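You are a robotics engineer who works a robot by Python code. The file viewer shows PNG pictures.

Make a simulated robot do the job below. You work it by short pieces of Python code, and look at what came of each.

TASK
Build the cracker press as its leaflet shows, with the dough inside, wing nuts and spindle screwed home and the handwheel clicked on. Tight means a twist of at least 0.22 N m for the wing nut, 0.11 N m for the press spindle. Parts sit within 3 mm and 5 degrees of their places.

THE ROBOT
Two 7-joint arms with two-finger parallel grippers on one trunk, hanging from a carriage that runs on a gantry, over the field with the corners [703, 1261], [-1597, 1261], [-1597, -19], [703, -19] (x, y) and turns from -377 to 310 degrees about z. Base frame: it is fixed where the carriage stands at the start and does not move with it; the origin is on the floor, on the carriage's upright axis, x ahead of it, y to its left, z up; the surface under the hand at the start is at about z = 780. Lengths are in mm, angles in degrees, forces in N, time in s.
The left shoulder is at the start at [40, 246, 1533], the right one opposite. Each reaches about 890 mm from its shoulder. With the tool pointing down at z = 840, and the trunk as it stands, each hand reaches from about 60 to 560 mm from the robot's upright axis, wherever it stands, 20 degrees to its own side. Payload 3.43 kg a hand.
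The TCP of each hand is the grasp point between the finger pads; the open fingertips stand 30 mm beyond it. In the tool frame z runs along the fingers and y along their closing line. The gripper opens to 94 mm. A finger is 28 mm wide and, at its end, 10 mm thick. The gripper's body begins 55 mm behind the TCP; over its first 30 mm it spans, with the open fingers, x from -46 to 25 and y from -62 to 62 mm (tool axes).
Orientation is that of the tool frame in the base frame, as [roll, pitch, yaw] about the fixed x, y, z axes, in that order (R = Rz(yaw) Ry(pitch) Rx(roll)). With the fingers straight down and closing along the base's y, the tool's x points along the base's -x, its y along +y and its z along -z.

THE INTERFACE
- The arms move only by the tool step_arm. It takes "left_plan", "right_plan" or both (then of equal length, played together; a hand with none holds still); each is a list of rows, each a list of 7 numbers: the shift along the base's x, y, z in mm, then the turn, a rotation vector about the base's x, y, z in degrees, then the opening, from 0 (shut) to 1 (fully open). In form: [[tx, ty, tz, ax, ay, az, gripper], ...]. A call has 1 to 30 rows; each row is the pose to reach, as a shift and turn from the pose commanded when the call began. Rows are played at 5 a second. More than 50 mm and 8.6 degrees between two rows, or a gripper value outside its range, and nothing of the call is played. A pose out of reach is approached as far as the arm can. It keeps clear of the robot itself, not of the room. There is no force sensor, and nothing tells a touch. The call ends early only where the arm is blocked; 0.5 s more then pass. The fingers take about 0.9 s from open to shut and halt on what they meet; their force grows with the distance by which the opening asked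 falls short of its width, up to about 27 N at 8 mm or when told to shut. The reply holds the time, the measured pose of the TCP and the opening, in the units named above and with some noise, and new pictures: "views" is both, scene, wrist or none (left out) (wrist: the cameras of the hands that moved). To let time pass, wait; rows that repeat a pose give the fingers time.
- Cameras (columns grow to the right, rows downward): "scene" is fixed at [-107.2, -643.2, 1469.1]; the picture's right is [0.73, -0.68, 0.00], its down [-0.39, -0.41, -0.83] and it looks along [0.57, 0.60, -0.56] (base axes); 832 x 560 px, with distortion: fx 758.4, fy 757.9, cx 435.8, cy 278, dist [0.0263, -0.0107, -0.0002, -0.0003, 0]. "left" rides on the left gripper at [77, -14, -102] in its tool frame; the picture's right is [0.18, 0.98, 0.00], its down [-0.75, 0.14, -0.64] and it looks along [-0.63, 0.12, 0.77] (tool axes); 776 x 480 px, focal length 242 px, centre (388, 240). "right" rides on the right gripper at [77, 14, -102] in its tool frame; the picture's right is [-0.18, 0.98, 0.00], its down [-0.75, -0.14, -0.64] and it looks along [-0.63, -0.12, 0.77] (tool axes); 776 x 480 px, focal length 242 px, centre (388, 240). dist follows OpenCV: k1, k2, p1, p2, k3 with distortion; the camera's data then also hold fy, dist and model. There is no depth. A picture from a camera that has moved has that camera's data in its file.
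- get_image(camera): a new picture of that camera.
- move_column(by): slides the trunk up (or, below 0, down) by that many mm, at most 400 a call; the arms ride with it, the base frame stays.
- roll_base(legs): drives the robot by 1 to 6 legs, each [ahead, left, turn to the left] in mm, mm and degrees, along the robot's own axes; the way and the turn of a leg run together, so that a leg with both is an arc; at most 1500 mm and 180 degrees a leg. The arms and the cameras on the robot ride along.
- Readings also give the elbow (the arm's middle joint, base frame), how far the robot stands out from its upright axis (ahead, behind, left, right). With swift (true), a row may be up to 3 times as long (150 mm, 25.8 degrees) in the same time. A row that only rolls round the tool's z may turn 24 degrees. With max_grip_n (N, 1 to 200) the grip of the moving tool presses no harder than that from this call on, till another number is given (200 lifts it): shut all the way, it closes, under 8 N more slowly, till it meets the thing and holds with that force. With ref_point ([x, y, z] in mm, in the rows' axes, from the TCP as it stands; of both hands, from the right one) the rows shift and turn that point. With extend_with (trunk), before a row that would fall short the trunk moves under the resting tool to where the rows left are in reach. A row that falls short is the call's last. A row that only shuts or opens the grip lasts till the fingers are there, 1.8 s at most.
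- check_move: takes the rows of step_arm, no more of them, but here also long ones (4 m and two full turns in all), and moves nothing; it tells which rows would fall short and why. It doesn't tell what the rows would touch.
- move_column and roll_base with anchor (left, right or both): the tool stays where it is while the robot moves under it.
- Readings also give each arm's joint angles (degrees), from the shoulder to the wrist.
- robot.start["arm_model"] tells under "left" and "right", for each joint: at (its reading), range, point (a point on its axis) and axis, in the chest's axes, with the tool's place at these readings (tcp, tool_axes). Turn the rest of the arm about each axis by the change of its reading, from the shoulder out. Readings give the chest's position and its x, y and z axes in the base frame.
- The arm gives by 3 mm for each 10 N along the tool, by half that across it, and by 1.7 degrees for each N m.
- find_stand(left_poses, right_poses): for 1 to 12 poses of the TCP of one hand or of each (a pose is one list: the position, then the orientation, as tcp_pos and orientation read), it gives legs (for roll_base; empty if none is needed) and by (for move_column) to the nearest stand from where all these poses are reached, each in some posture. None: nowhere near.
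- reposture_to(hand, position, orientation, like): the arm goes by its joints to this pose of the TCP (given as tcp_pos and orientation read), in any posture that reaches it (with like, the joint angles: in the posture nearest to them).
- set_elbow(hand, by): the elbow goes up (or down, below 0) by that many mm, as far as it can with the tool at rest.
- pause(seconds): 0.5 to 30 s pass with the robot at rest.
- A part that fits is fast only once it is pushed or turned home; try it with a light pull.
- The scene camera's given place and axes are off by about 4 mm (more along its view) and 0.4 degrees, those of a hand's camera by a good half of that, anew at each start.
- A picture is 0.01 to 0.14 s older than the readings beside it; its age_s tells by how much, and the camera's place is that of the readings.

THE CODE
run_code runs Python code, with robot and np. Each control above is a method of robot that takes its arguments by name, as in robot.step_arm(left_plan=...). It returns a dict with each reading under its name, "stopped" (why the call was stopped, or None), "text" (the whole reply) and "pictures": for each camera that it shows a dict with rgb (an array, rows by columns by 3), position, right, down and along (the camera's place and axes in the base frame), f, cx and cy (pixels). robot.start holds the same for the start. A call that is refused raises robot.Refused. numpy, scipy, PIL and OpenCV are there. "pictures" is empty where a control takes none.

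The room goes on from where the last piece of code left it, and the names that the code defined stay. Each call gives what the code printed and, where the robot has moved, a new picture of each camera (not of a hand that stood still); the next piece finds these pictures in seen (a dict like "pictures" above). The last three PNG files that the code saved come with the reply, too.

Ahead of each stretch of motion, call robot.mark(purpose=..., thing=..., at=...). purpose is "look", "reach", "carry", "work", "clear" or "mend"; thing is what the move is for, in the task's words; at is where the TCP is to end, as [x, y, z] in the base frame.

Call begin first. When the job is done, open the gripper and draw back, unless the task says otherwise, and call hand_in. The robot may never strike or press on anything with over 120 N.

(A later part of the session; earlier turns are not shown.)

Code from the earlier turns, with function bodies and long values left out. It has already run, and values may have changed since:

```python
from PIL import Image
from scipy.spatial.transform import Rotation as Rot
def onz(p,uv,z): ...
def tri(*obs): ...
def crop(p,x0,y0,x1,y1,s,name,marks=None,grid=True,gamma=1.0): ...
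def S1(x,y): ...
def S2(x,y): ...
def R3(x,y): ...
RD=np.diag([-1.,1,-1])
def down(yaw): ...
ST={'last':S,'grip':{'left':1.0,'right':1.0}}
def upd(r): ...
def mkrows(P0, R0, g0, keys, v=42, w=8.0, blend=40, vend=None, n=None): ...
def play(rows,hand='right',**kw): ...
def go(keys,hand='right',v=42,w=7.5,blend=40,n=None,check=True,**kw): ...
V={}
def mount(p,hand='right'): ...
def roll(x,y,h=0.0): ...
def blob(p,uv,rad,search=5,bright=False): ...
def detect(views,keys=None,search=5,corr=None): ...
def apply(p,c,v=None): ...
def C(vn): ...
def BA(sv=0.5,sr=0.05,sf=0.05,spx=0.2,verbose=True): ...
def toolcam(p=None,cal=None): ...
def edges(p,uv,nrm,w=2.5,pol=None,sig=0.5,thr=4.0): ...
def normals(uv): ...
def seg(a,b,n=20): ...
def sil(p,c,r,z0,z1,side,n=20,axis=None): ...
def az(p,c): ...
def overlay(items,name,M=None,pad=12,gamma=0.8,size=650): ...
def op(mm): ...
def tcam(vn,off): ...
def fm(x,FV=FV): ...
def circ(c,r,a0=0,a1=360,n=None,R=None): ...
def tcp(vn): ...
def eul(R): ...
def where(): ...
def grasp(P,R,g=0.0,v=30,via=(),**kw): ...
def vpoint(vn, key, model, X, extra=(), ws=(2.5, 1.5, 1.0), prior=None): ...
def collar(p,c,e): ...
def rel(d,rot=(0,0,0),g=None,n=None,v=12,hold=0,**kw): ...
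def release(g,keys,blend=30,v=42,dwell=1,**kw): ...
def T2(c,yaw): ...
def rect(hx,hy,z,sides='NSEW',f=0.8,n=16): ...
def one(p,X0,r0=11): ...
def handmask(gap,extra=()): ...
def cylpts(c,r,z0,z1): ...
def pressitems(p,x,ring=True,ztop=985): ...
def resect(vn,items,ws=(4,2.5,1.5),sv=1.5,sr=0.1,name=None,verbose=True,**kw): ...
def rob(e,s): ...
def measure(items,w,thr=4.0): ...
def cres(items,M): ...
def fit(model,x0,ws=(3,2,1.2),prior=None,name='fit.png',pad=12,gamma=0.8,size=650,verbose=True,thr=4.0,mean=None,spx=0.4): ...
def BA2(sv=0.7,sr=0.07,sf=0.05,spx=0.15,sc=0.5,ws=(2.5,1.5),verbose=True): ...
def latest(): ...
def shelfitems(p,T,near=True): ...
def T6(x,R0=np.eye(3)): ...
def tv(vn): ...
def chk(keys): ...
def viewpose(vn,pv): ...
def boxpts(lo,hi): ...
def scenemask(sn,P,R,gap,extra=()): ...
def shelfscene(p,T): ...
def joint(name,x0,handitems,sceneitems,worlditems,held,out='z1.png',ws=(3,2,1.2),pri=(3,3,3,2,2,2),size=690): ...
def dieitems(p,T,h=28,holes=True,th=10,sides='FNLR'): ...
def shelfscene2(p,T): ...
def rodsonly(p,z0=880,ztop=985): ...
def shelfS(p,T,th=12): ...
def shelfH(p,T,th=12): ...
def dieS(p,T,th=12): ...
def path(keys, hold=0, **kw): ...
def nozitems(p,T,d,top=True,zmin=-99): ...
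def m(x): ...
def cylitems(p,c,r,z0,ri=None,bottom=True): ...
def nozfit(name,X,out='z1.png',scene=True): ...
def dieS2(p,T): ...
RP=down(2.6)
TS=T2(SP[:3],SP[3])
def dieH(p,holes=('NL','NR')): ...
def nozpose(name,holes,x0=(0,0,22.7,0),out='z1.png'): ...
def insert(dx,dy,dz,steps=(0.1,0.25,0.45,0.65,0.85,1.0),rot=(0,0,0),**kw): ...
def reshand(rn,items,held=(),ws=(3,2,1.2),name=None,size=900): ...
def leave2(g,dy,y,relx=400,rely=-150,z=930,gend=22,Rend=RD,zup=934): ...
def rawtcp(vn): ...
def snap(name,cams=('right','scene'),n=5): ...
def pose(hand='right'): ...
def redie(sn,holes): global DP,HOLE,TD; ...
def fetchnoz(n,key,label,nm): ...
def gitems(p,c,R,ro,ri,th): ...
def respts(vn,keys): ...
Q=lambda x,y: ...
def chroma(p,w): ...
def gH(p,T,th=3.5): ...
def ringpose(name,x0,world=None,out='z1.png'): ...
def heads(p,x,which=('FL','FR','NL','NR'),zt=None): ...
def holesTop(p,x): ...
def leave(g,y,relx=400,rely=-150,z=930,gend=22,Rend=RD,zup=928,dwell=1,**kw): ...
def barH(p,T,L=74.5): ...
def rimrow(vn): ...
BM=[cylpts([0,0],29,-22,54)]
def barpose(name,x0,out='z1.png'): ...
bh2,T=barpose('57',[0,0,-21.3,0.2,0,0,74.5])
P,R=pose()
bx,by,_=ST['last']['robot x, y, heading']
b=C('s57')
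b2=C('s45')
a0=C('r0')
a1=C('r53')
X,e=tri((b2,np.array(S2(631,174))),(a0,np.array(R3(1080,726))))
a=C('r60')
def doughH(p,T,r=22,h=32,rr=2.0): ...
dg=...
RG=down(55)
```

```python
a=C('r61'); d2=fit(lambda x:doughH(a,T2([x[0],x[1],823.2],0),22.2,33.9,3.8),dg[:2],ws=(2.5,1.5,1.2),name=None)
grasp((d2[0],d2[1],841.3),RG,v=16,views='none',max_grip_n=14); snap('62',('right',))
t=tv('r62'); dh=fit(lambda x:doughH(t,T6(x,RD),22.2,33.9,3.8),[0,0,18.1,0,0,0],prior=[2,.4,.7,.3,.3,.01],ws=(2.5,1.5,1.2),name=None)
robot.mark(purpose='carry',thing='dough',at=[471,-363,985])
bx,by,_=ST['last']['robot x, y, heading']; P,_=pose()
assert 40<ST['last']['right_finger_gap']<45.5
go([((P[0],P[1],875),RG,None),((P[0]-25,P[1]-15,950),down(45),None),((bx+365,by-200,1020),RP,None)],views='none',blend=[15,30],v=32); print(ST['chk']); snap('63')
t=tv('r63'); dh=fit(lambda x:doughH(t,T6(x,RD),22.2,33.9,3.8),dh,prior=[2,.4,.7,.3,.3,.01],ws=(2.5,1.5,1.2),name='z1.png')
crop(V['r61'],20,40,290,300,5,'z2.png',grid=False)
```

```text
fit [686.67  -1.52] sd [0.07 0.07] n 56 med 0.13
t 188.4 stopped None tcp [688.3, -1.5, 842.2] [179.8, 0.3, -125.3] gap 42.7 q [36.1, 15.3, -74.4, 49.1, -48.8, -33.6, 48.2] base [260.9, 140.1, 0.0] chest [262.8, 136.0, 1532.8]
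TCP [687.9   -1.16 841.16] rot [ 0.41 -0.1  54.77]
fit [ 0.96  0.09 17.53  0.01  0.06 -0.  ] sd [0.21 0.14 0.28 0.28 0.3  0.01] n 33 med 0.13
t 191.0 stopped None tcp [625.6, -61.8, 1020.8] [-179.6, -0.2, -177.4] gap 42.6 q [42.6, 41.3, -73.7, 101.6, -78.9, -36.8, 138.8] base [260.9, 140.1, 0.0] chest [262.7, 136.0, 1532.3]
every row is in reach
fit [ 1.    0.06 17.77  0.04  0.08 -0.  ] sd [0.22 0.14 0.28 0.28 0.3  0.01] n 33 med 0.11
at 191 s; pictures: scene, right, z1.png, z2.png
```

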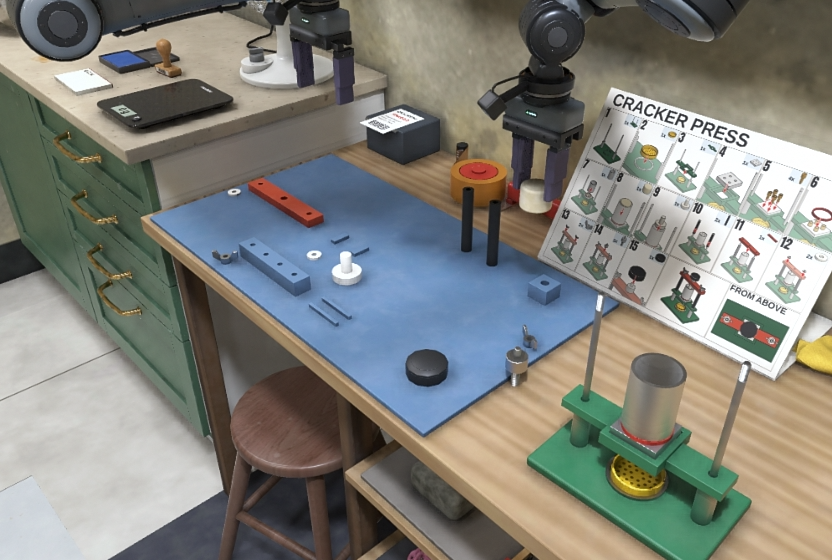

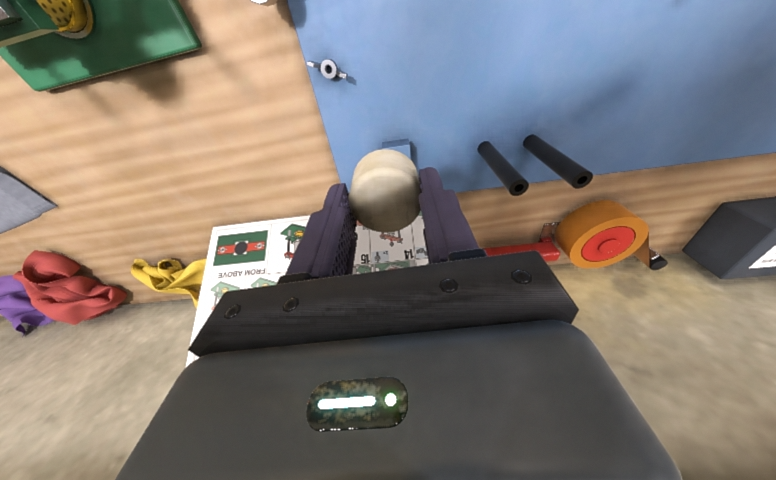

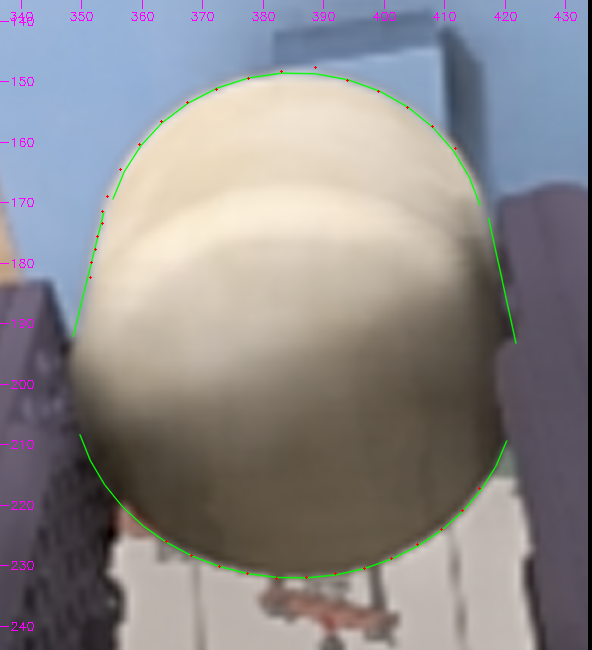

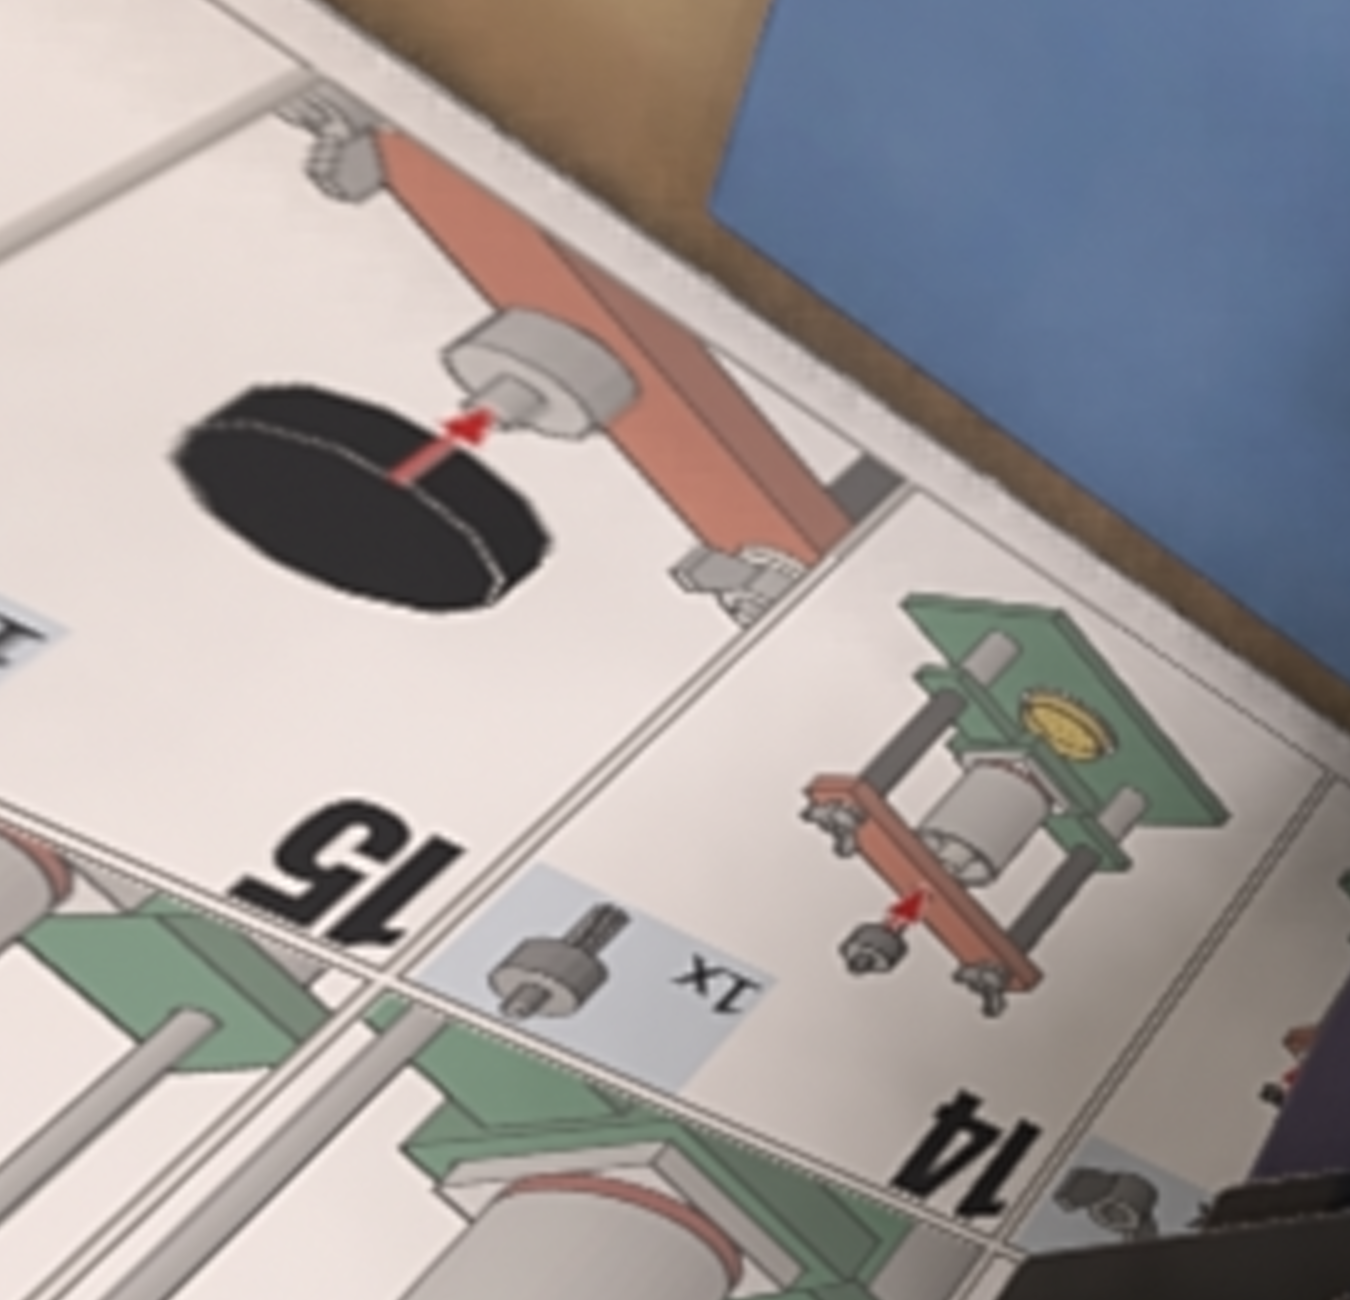

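```python
reshand('r59',lambda p:[it for k,it in enumerate(rodsonly(p,z0=870)) if k>=2]+shelfH(p,TS,11.2)[4:8])
b=C('s61'); b.pop('mask',None); a=C('r59')
BP=fit(lambda x:barH(b,T6(np.r_[x,0]),74.4)+barH(a,T6(np.r_[x,0]),74.4)[:2],[471,-363,952.7,0,0],prior=[2,2,1,.3,.3],ws=(2.5,1.5,1.2),name='z1.png',size=500)
roll(25,0); assert ST['last']['right_finger_gap']>40
go([((388,-366,1022),RP,None),((BP[0]+1,BP[1],1021),RP,None),((BP[0]+1,BP[1],1010.5),RP,None)],blend=[35,6],v=32,views='none'); print(ST['chk']); snap('64')
DMk=[cylpts([1,0],23,17,52)]
reshand('r64',lambda p:rodsonly(p,ztop=985)+shelfH(p,TS,11.2)[:8]+barH(p,T6(np.r_[BP,0]),74.4)[2:],DMk)
def heldpose(name,itemsH,itemsS,x0,prior,out='z2.png',gap=None,extra=(),thr=3.0,ws=(2.5,1.5,1.2),size=550):
    rn,sn='r'+name,'s'+name; P,R=tcp(rn); scenemask(sn,P,R,gap or V[rn]['read']['right_finger_gap'],extra); b=C(sn); p=C(rn)
    def m(x):
        Th=T6(x,RD); T=lambda X:P+Th(X)@R.T; return itemsH(p,T)+(itemsS(b,T) if itemsS else [])
    x=fit(m,x0,prior=prior,ws=ws,name=out,size=size,thr=thr); Th=T6(x,RD); T=lambda X:P+Th(X)@R.T
    print('origin',T([0,0,0]),'tilt',Rot.from_matrix(R@Rot.from_rotvec(x[3:6],degrees=True).as_matrix()@RD).as_rotvec(degrees=True)); return x,T
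dH=lambda p,T:doughH(p,T,22.2,33.9,3.8)
dh,T=heldpose('64',dH,dH,dh,[1,.3,.7,.3,.3,.01]); print(T([0,0,-33.9]),BP)
```

```text
fit [ 0.24  0.36 -0.18  0.02 -0.04  0.01] sd [0.3  0.39 0.5  0.05 0.05 0.06] n 96 med 0.16
TCP [ 449.27 -143.38  949.61] [0.04 0.13 0.39]
fit [ 471.17 -362.89  953.88   -0.01    0.14] sd [0.09 0.08 0.05 0.1  0.14] n 153 med 0.26
t 193.2 stopped None tcp [394.5, -198.8, 1020.4] [-179.7, -0.1, -177.4] gap 42.6 q [42.5, 41.2, -73.6, 101.5, -78.8, -36.8, 138.6] base [31.5, -1.3, -0.2] chest [32.4, -0.4, 1533.9]
t 196.1 stopped None tcp [472.9, -364.5, 1010.4] [-179.8, -0.1, -177.4] gap 42.6 q [49.7, 53.0, -77.2, 83.3, -66.4, -20.5, 110.5] base [31.0, -1.6, -0.2] chest [31.9, -1.7, 1534.4]
every row is in reach
fit [ 0.34 -0.18  0.28 -0.    0.03 -0.07] sd [0.14 0.17 0.24 0.04 0.04 0.03] n 237 med 0.21
TCP [ 472.43 -363.71 1010.71] [-0.18  0.05  2.67]
fit [ 0.79 -0.09 18.24  0.15  0.2  -0.  ] sd [0.17 0.12 0.18 0.26 0.28 0.01] n 64 med 0.20
origin [ 471.63 -363.9   992.48] tilt [-0.34  0.24  2.67]
[ 471.49 -364.1   958.58] [ 471.17 -362.89  953.88   -0.01    0.14]
at 196 s; pictures: scene, right, left, z1.png, z2.png
```

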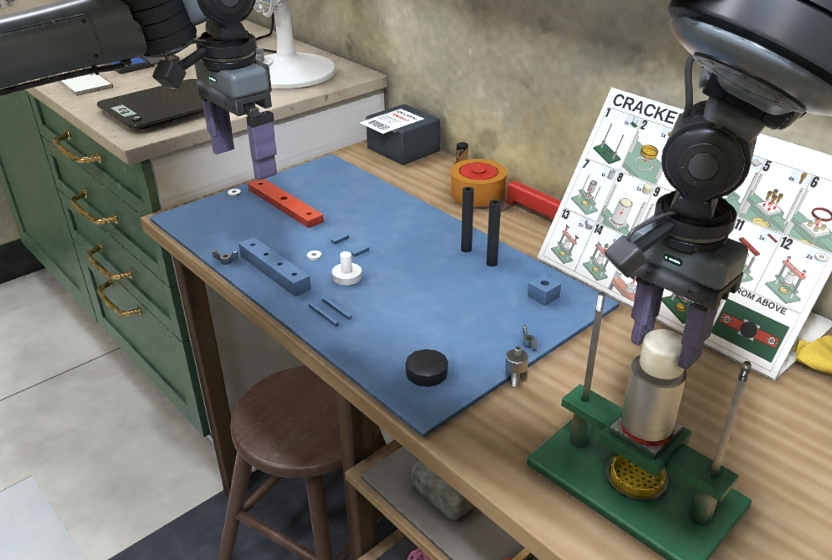

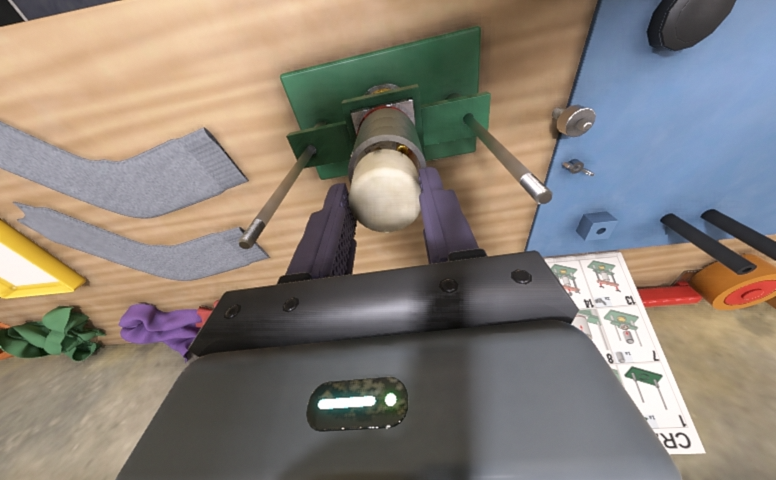

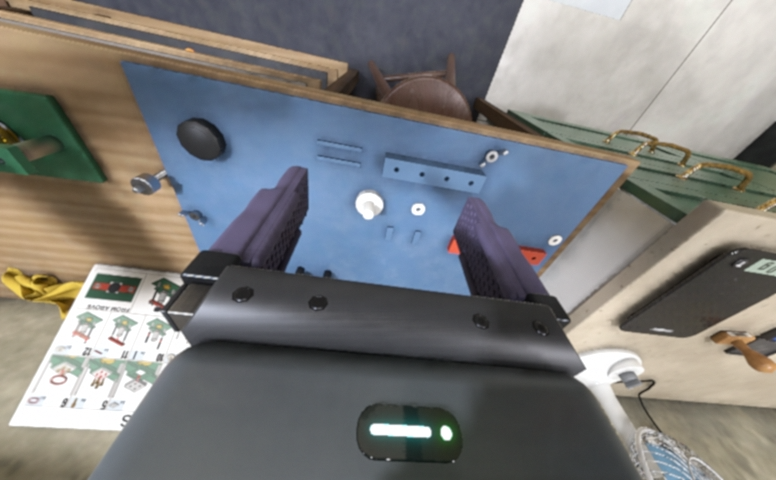

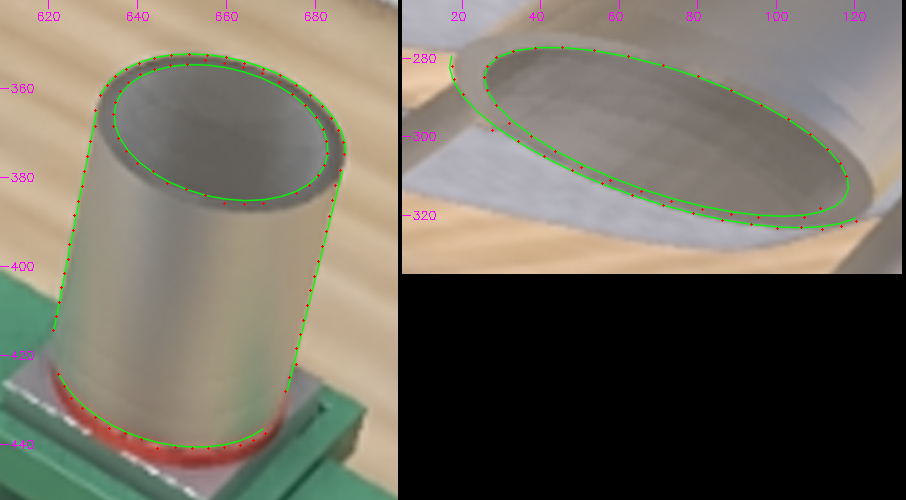

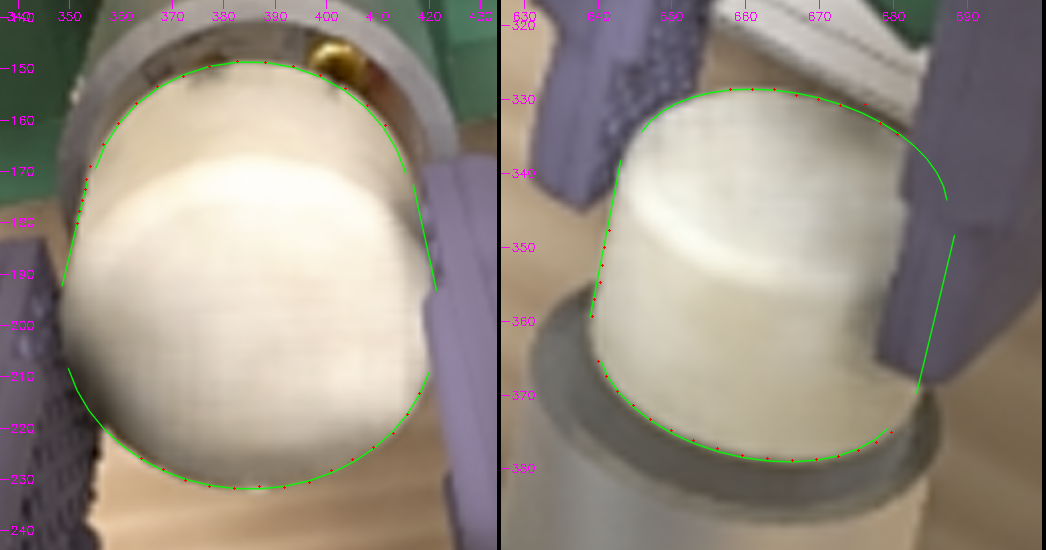

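```python
insert(-0.4,1.1,-24.8,steps=(0.08,0.25,0.5,0.8,1.0)); snap('65')
o1=crop(V['r65'],320,120,460,250,5,None,gamma=0.8); o2=crop(V['s65'],610,330,710,411.25,8,None,gamma=0.8)
Image.fromarray(np.hstack([o1,o2])).save('z1.png')
b=C('s45'); b.pop('mask',None); a=C('r45'); a2=C('r46'); a3=C('r44')
X,e=tri((b,np.array(S1(1184,572))),(a,(572,177))); print(X,e)
def pistH(p,T,d):
    rs,ls,rd,td=d; o=T([0,0,0]); R=np.array([T(e)-o for e in np.eye(3)]).T; loc=R.T@(p['position']-o); A=np.degrees(np.arctan2(loc[1],loc[0])); ax=R[:,2]
    return [(p,T(circ([0,0,0],rs,A+100,A+260,14))),(p,T(circ([0,0,-ls],rd,A+95,A+145,8))),(p,T(circ([0,0,-ls],rd,A-145,A-95,8))),(p,T(circ([0,0,-ls-td],rd,A-70,A+70,16))),(p,sil(p,o,rd,-ls-td+1,-ls-1,1,6,ax)),(p,sil(p,o,rd,-ls-td+1,-ls-1,-1,6,ax)),(p,sil(p,o,rs,-8,-1,1,6,ax)),(p,sil(p,o,rs,-8,-1,-1,6,ax))]
pi_=fit(lambda x:pistH(b,T2(x[:3],0),x[3:])+pistH(a,T2(x[:3],0),x[3:]),[*X,9,X[2]-801,23,12],ws=(3,2,1.2),name='z2.png',size=500)
```

```text
t 197.6 stopped None tcp [471.7, -362.8, 987.6] [-179.7, -0.1, -177.4] gap 42.6 q [49.7, 51.1, -80.4, 79.9, -62.7, -19.8, 109.1] base [31.0, -1.6, -0.2] chest [30.9, -0.8, 1533.4]
TCP [ 472.17 -361.18  987.35] rot [-0.33  0.    2.71]
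[480.93 194.1  832.84] [array([-0.1,  0.2]), array([0.7, 0.2])]
fit [480.69 194.1  833.1    8.88  30.36  23.38  12.11] sd [0.08 0.06 0.16 0.07 0.21 0.07 0.31] n 137 med 0.13
at 198 s; pictures: scene, right, z1.png, z2.png
```

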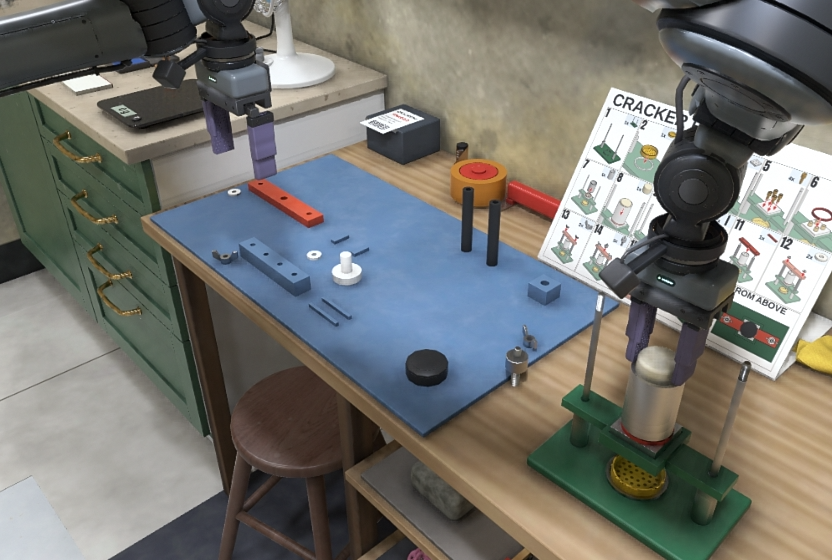

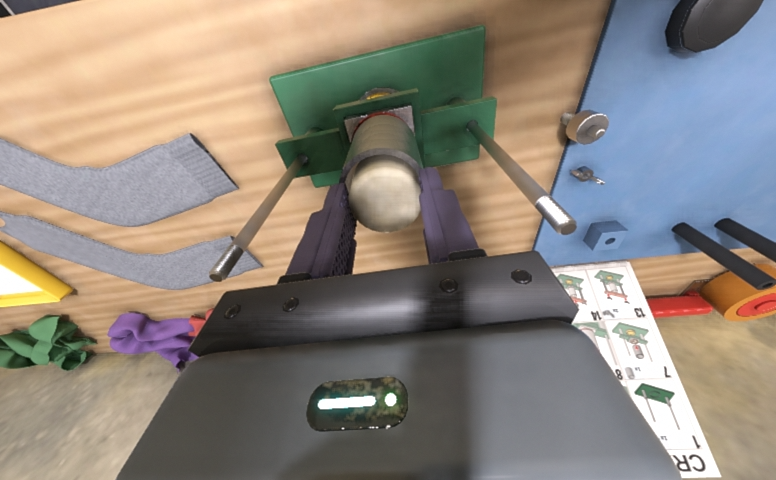

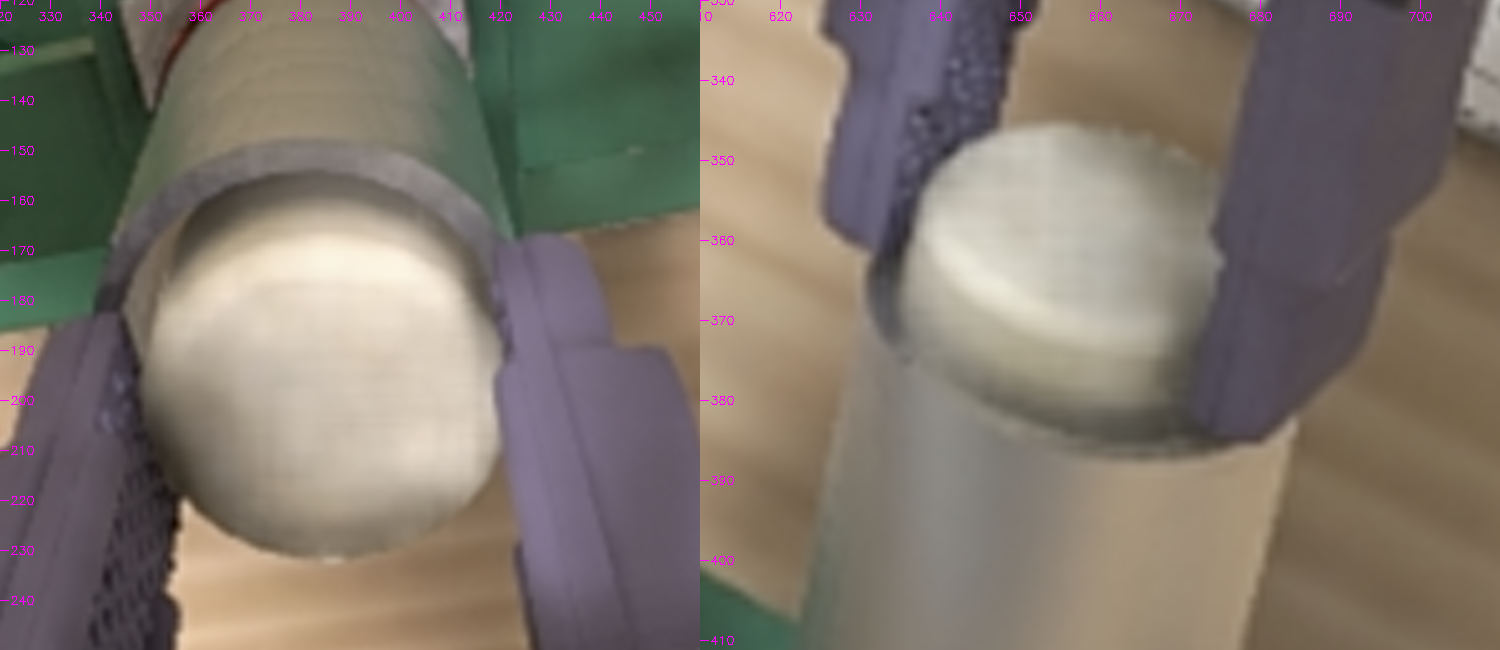

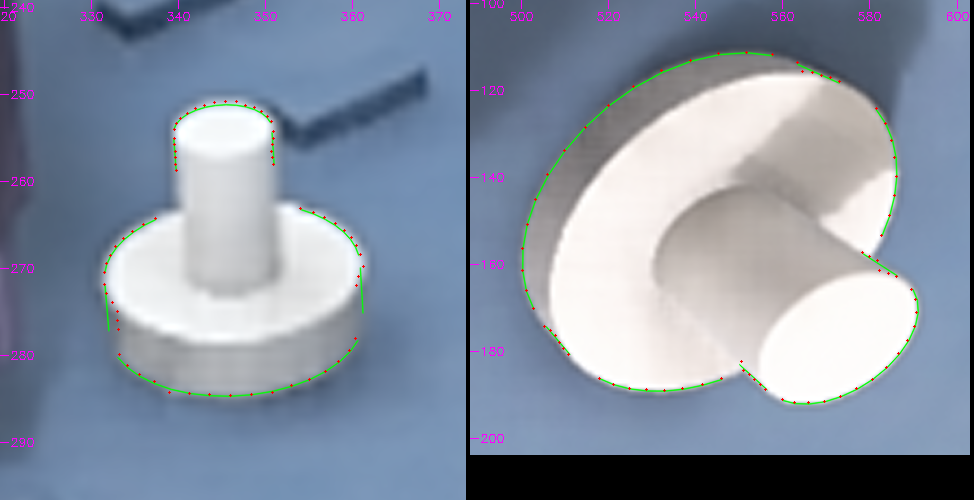

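```python
robot.mark(purpose='clear',thing='dough',at=[385,-366,1000])
P,R=pose(); bx,by,_=ST['last']['robot x, y, heading']
release(op(56),[((P[0]-2,P[1],1003),RP,None),((378,-366,1003),RP,op(45)),((385,-230,975),RD,op(34)),((bx+420,by-140,940),RD,op(32))],blend=[10,30,40],dwell=2,max_grip_n=200)
snap('66')
robot.mark(purpose='reach',thing='piston',at=[481,194,854])
roll(58,335); snap('67'); where()
PD=[8.9,30.4,23.4,12.1]
a=C('r67'); pp=fit(lambda x:pistH(a,T2([x[0],x[1],833.1],0),PD),pi_[:2],ws=(3,2,1.2),name='z1.png',size=450)
crop(V['s67'],600,330,720,460,6,'z2.png')
```

```text
t 201.0 stopped None tcp [449.8, -142.1, 939.7] [179.9, 0.1, 179.9] gap 32.0 q [46.3, 25.8, -83.2, 74.9, -64.0, -33.1, 128.7] base [31.0, -1.6, -0.2] chest [31.5, -1.7, 1533.1]
TCP [ 449.27 -141.3   939.5 ] rot [ 0.08 -0.07 -0.09]
t 203.5 stopped None tcp [478.1, 198.2, 939.0] [179.9, 0.1, 180.0] gap 32.0 q [46.3, 25.9, -83.2, 74.9, -64.0, -33.1, 128.7] base [59.2, 337.8, 0.1] chest [57.5, 339.2, 1533.4]
TCP [477.   199.19 938.56] rot [ 0.1  -0.09 -0.04]
fit [481.02 195.12] sd [0.12 0.09] n 64 med 0.29
at 203 s; pictures: scene, right, left, z1.png, z2.png
```

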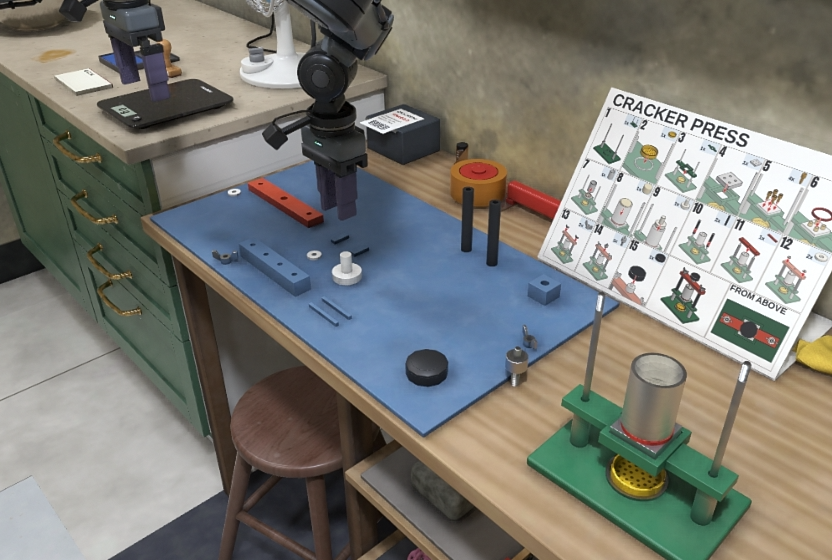

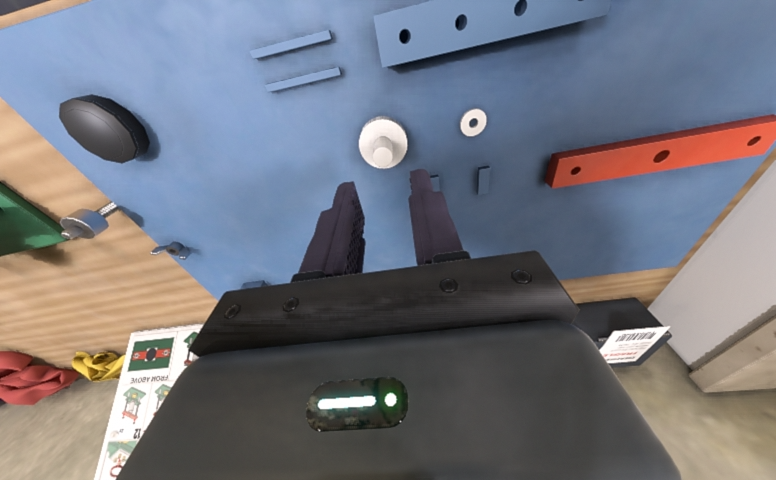

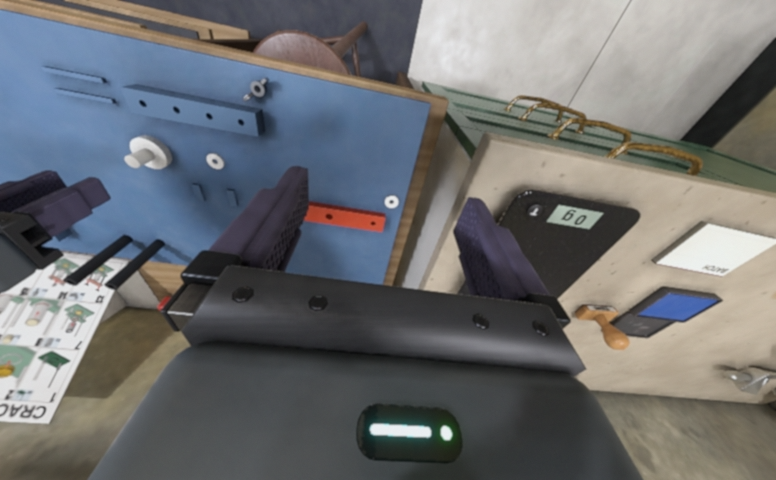

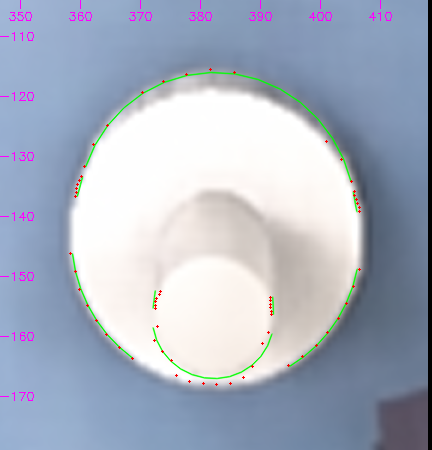

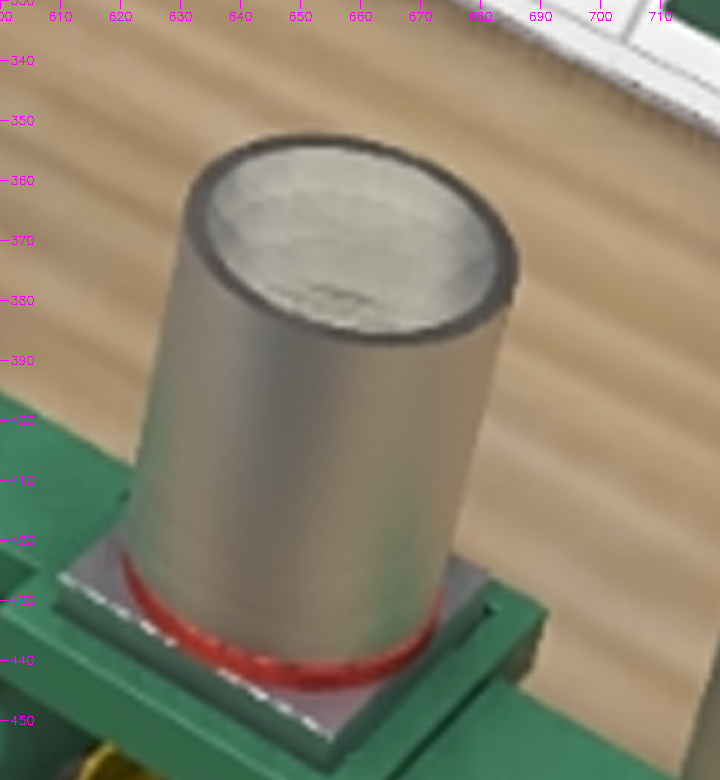

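```python
grasp((pp[0],pp[1],854),RD,via=[((pp[0],pp[1],885),RD,None)],views='none')
assert 15.5<ST['last']['right_finger_gap']<18.5
robot.mark(purpose='carry',thing='piston',at=[471,-363,985])
bx,by,_=ST['last']['robot x, y, heading']; P,_=pose()
go([((P[0],P[1],905),RD,None),((bx+368,by-200,1032),RP,None)],views='none',blend=30,v=36); print(ST['chk'])
assert ST['last']['right_finger_gap']>15.5
roll(25,0); assert ST['last']['right_finger_gap']>15.5
b=C('s67'); b.pop('mask',None)
BP=fit(lambda x:barH(b,T6(np.r_[x[:2],953.8,x[2:4],0]),74.4),[471.2,-362.9,0,0],prior=[2,2,.2,.2],ws=(2,1.2),name=None); BP=np.r_[BP[:2],953.8,BP[2:4]]
go([((390,-366,1034),RP,None),((BP[0],BP[1],1033),RP,None),((BP[0],BP[1],1023),RP,None)],blend=[35,6],v=36,views='none'); print(ST['chk']); snap('68')
PMk=[cylpts([0,0],10,20,52),cylpts([0,0],24.5,50,64)]
reshand('r68',lambda p:rodsonly(p,ztop=985)+shelfH(p,TS,11.2)[:8]+barH(p,T6(np.r_[BP,0]),74.4)[2:],PMk)
pH=lambda p,T:pistH(p,T,PD)
ph,T=heldpose('68',lambda p,T:pH(p,T)[3:6]+[(p,T(circ([0,0,0],8.9,-50,10,10)))],pH,[0,0,20.9,0,0,0],[1.5,.3,.8,.3,1,.01]); print(T([0,0,-42.5]),BP)
```

```text
t 205.7 stopped None tcp [480.1, 192.8, 855.4] [179.9, 0.0, 180.0] gap 16.1 q [41.9, 18.1, -86.3, 54.7, -50.5, -28.0, 114.8] base [59.2, 338.3, 0.1] chest [57.5, 339.5, 1533.4]
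TCP [479.81 193.36 854.76] rot [0.06 0.07 0.03]
t 207.7 stopped None tcp [427.4, 138.0, 1031.6] [-179.8, 0.3, -177.3] gap 16.1 q [52.9, 43.0, -85.8, 103.4, -73.9, -31.1, 142.2] base [59.2, 338.3, 0.1] chest [58.0, 337.6, 1533.8]
every row is in reach
t 210.1 stopped None tcp [395.1, -202.5, 1032.5] [-179.8, 0.2, -177.0] gap 16.1 q [52.9, 42.9, -85.8, 103.4, -73.9, -31.1, 142.3] base [24.1, -3.6, 0.0] chest [24.8, -3.0, 1534.1]
fit [ 470.72 -363.05    0.02    0.08] sd [0.12 0.09 0.13 0.15] n 104 med 0.13
t 212.1 stopped None tcp [470.6, -366.4, 1024.0] [-179.8, 0.2, -177.4] gap 16.1 q [54.8, 54.2, -83.0, 84.9, -65.5, -18.0, 113.3] base [24.0, -4.0, 0.0] chest [24.7, -3.3, 1534.4]
every row is in reach
fit [ 0.22 -0.16 -0.22  0.04  0.06 -0.05] sd [0.16 0.19 0.25 0.04 0.04 0.04] n 233 med 0.30
TCP [ 470.64 -365.18 1023.53] [-0.08 -0.26  2.59]
fit [-0.17 -0.2  21.88  0.13  0.   -0.  ] sd [0.24 0.16 0.18 0.23 0.34 0.01] n 74 med 0.10
origin [ 470.92 -365.39 1001.65] tilt [-0.2  -0.26  2.59]
[ 471.12 -365.54  959.15] [ 470.72 -363.05  953.8     0.02    0.08]
at 212 s; pictures: scene, right, left, z2.png
```

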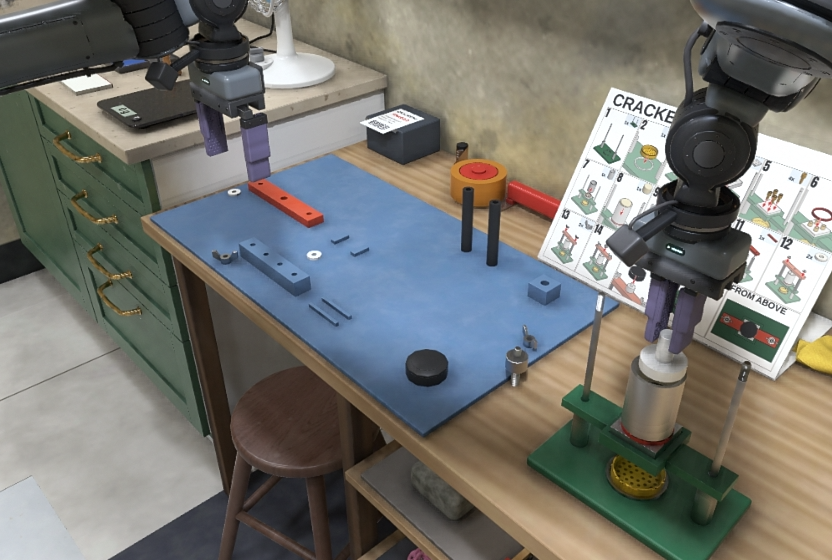

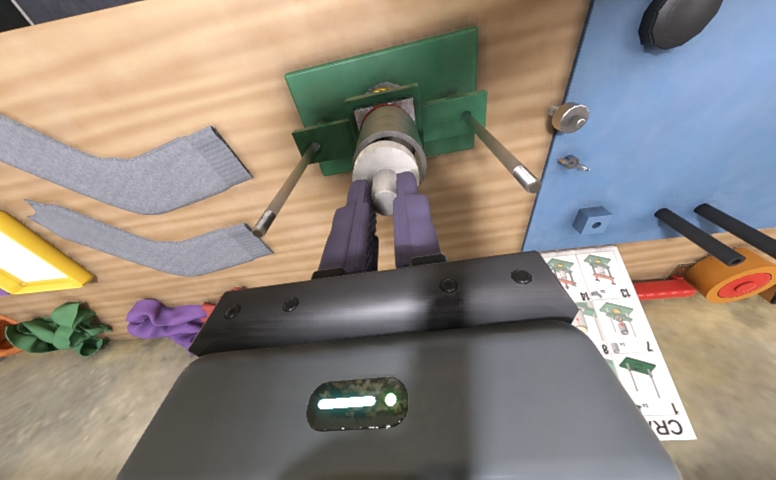

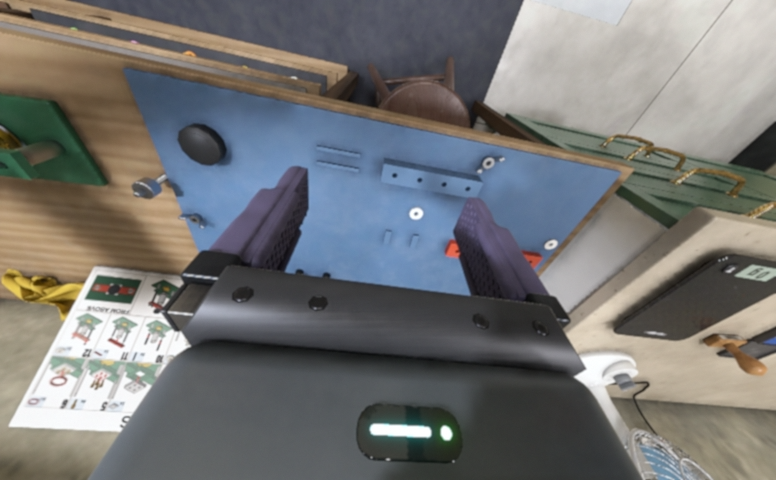

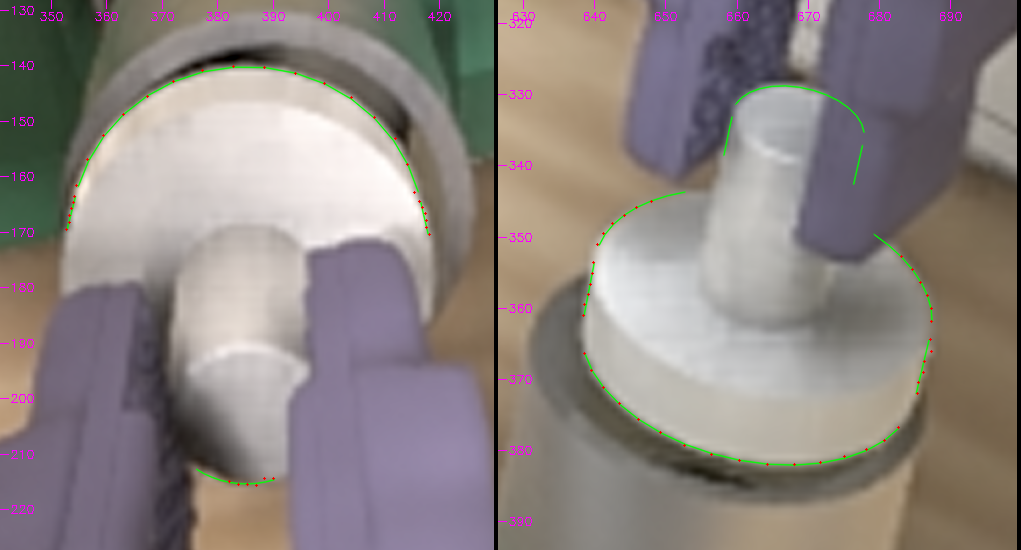

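```python
def rimfit(rn,held):
    p=C(rn); p['mask']=handmask(V[rn]['read']['right_finger_gap'],held)
    return fit(lambda x:[(p,circ([x[0],x[1],953.8],28.1,180-75,180+75,24)),(p,circ([x[0],x[1],953.8],24.1,180-60,180+60,20))],BP[:2],ws=(2,1.2),name=None,thr=3)
rc=rimfit('r68',[cylpts([0,0],22,50,63)])
cx,cy=(rc+BP[:2])/2
rel((cx-471.1,cy+365.5,-3.3),n=2); snap('69')
reshand('r69',lambda p:rodsonly(p,ztop=985)+shelfH(p,TS,11.2)[:8]+barH(p,T6(np.r_[BP,0]),74.4)[2:],PMk)
ph,T=heldpose('69',lambda p,T:pH(p,T)[3:6]+[(p,T(circ([0,0,0],8.9,-50,10,10)))],pH,ph,[.5,.2,.4,.3,.4,.01]); print(T([0,0,-42.5]),BP); rc=rimfit('r69',[cylpts([0,0],22,50,63)])
```

```text
fit [ 471.27 -362.92] sd [0.07 0.09] n 35 med 0.12
t 213.0 stopped None tcp [470.9, -362.5, 1020.1] [-179.8, 0.1, -177.4] gap 16.1 q [54.5, 53.6, -83.1, 84.6, -65.2, -18.3, 113.4] base [24.0, -4.0, 0.0] chest [24.7, -3.3, 1534.4]
TCP [ 470.86 -361.79 1019.57] rot [-0.1  -0.29  2.52]
fit [-0.06  0.24  0.41 -0.    0.03 -0.  ] sd [0.15 0.19 0.25 0.04 0.04 0.03] n 229 med 0.25
TCP [ 470.75 -361.55 1019.95] [-0.1  -0.27  2.52]
fit [-0.3  -0.19 22.01  0.12 -0.05 -0.  ] sd [0.19 0.14 0.17 0.21 0.26 0.01] n 74 med 0.13
origin [ 471.16 -361.76  997.94] tilt [-0.22 -0.31  2.52]
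[ 471.4  -361.92  955.44] [ 470.72 -363.05  953.8     0.02    0.08]
fit [ 471.27 -362.82] sd [0.07 0.09] n 32 med 0.11
at 213 s; pictures: scene, right, z2.png
```

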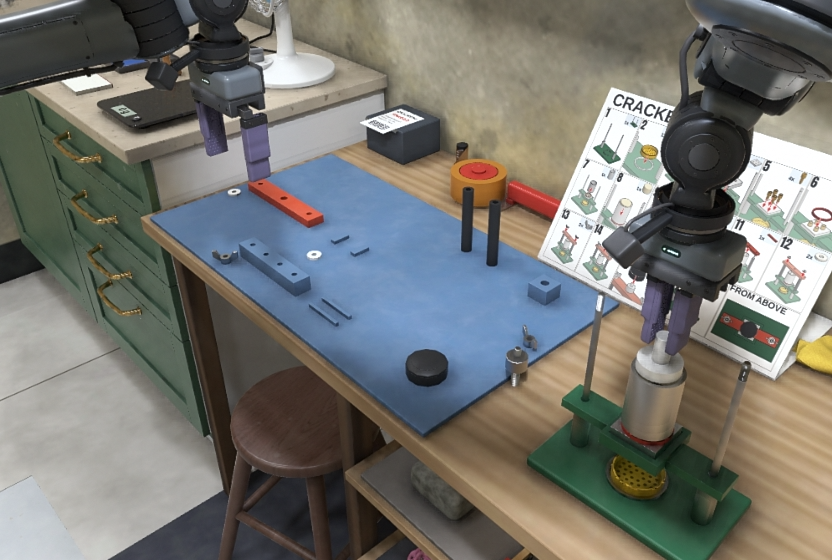

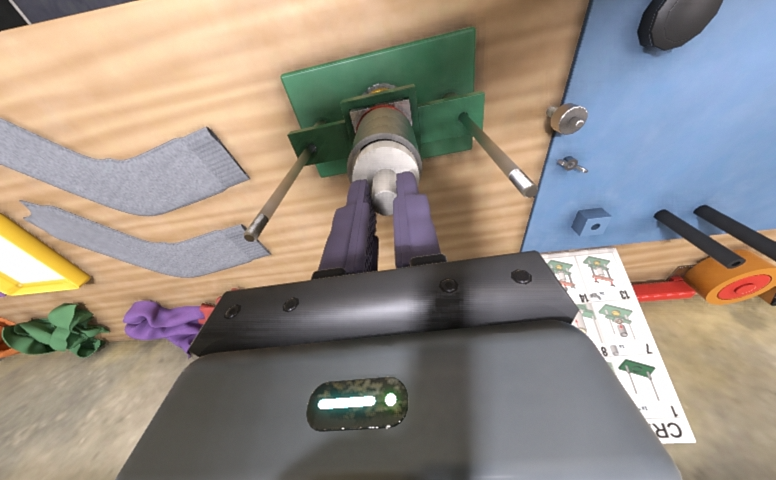

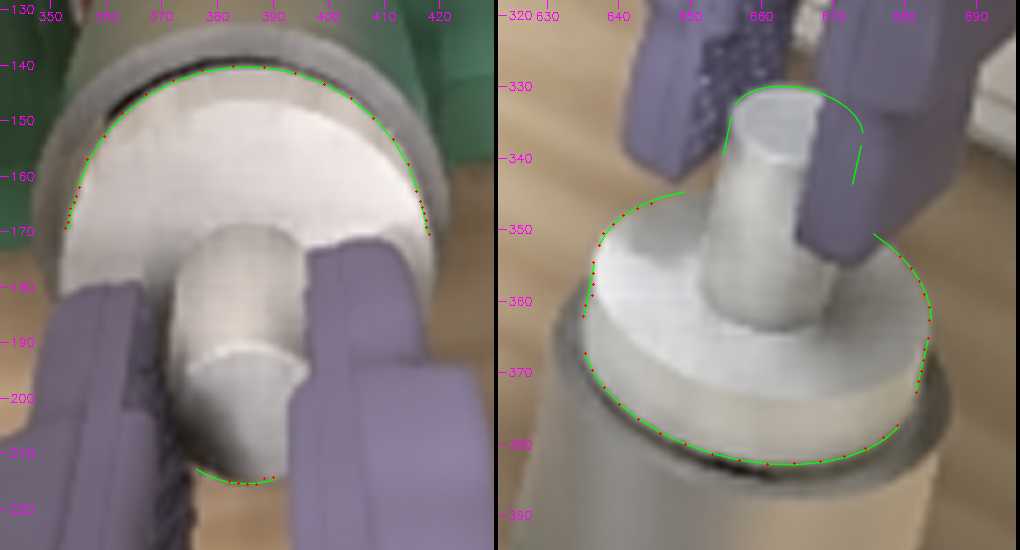

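```python
P0,_=pose(); P1,_=path([[-0.25,-1.0,0,0,0,0],[-0.25,-1.0,-2,0,0,0],[-0.25,-1.0,-4.5,0,0,0],[-0.25,-1.0,-7,0,0,0]]); snap('70')
P1,_=reshand('r70',lambda p:rodsonly(p,ztop=985)+shelfH(p,TS,11.2)[:8],PMk); print(P1-P0)
t=tv('r70'); ph2=fit(lambda x:pH(t,T6(x,RD))[3:6]+[(t,T6(x,RD)(circ([0,0,0],8.9,-50,10,10)))],ph,prior=[.3,.3,2,.3,.4,.01],ws=(2.5,1.5,1.2),name=None)
if P1[2]-P0[2]<-5.8 and abs(ph2[2]-ph[2])<0.8:
    rel((0,0,985.0-P1[2]),n=5); snap('71')
    o1=crop(V['r71'],320,120,460,250,5,None,gamma=0.8); o2=crop(V['s71'],610,330,710,411.25,8,None,gamma=0.8)
    Image.fromarray(np.hstack([o1,o2])).save('z1.png')
```

```text
t 214.2 stopped None tcp [470.9, -363.1, 1013.2] [-179.8, 0.1, -177.4] gap 16.1 q [53.9, 53.2, -83.2, 83.6, -64.2, -18.3, 112.6] base [24.0, -4.0, 0.0] chest [24.7, -3.3, 1534.4]
TCP [ 470.63 -362.05 1012.8 ] rot [-0.15 -0.26  2.59]
fit [-0.03  0.35  0.01  0.03  0.01 -0.1 ] sd [0.15 0.2  0.24 0.04 0.04 0.03] n 187 med 0.21
TCP [ 470.57 -361.78 1012.8 ] [-0.12 -0.25  2.49]
[-0.19 -0.23 -7.15]
fit [-0.31 -0.16 22.1   0.08 -0.08 -0.  ] sd [0.23 0.17 0.41 0.25 0.31 0.01] n 24 med 0.21
t 216.0 stopped None tcp [470.1, -363.0, 985.6] [-179.7, 0.1, -177.4] gap 16.1 q [51.8, 50.7, -84.0, 78.9, -60.9, -18.3, 110.0] base [24.0, -4.0, 0.0] chest [24.7, -3.4, 1534.4]
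TCP [ 470.2  -361.23  985.51] rot [-0.22 -0.11  2.56]
at 216 s; pictures: scene, right, z1.png
```

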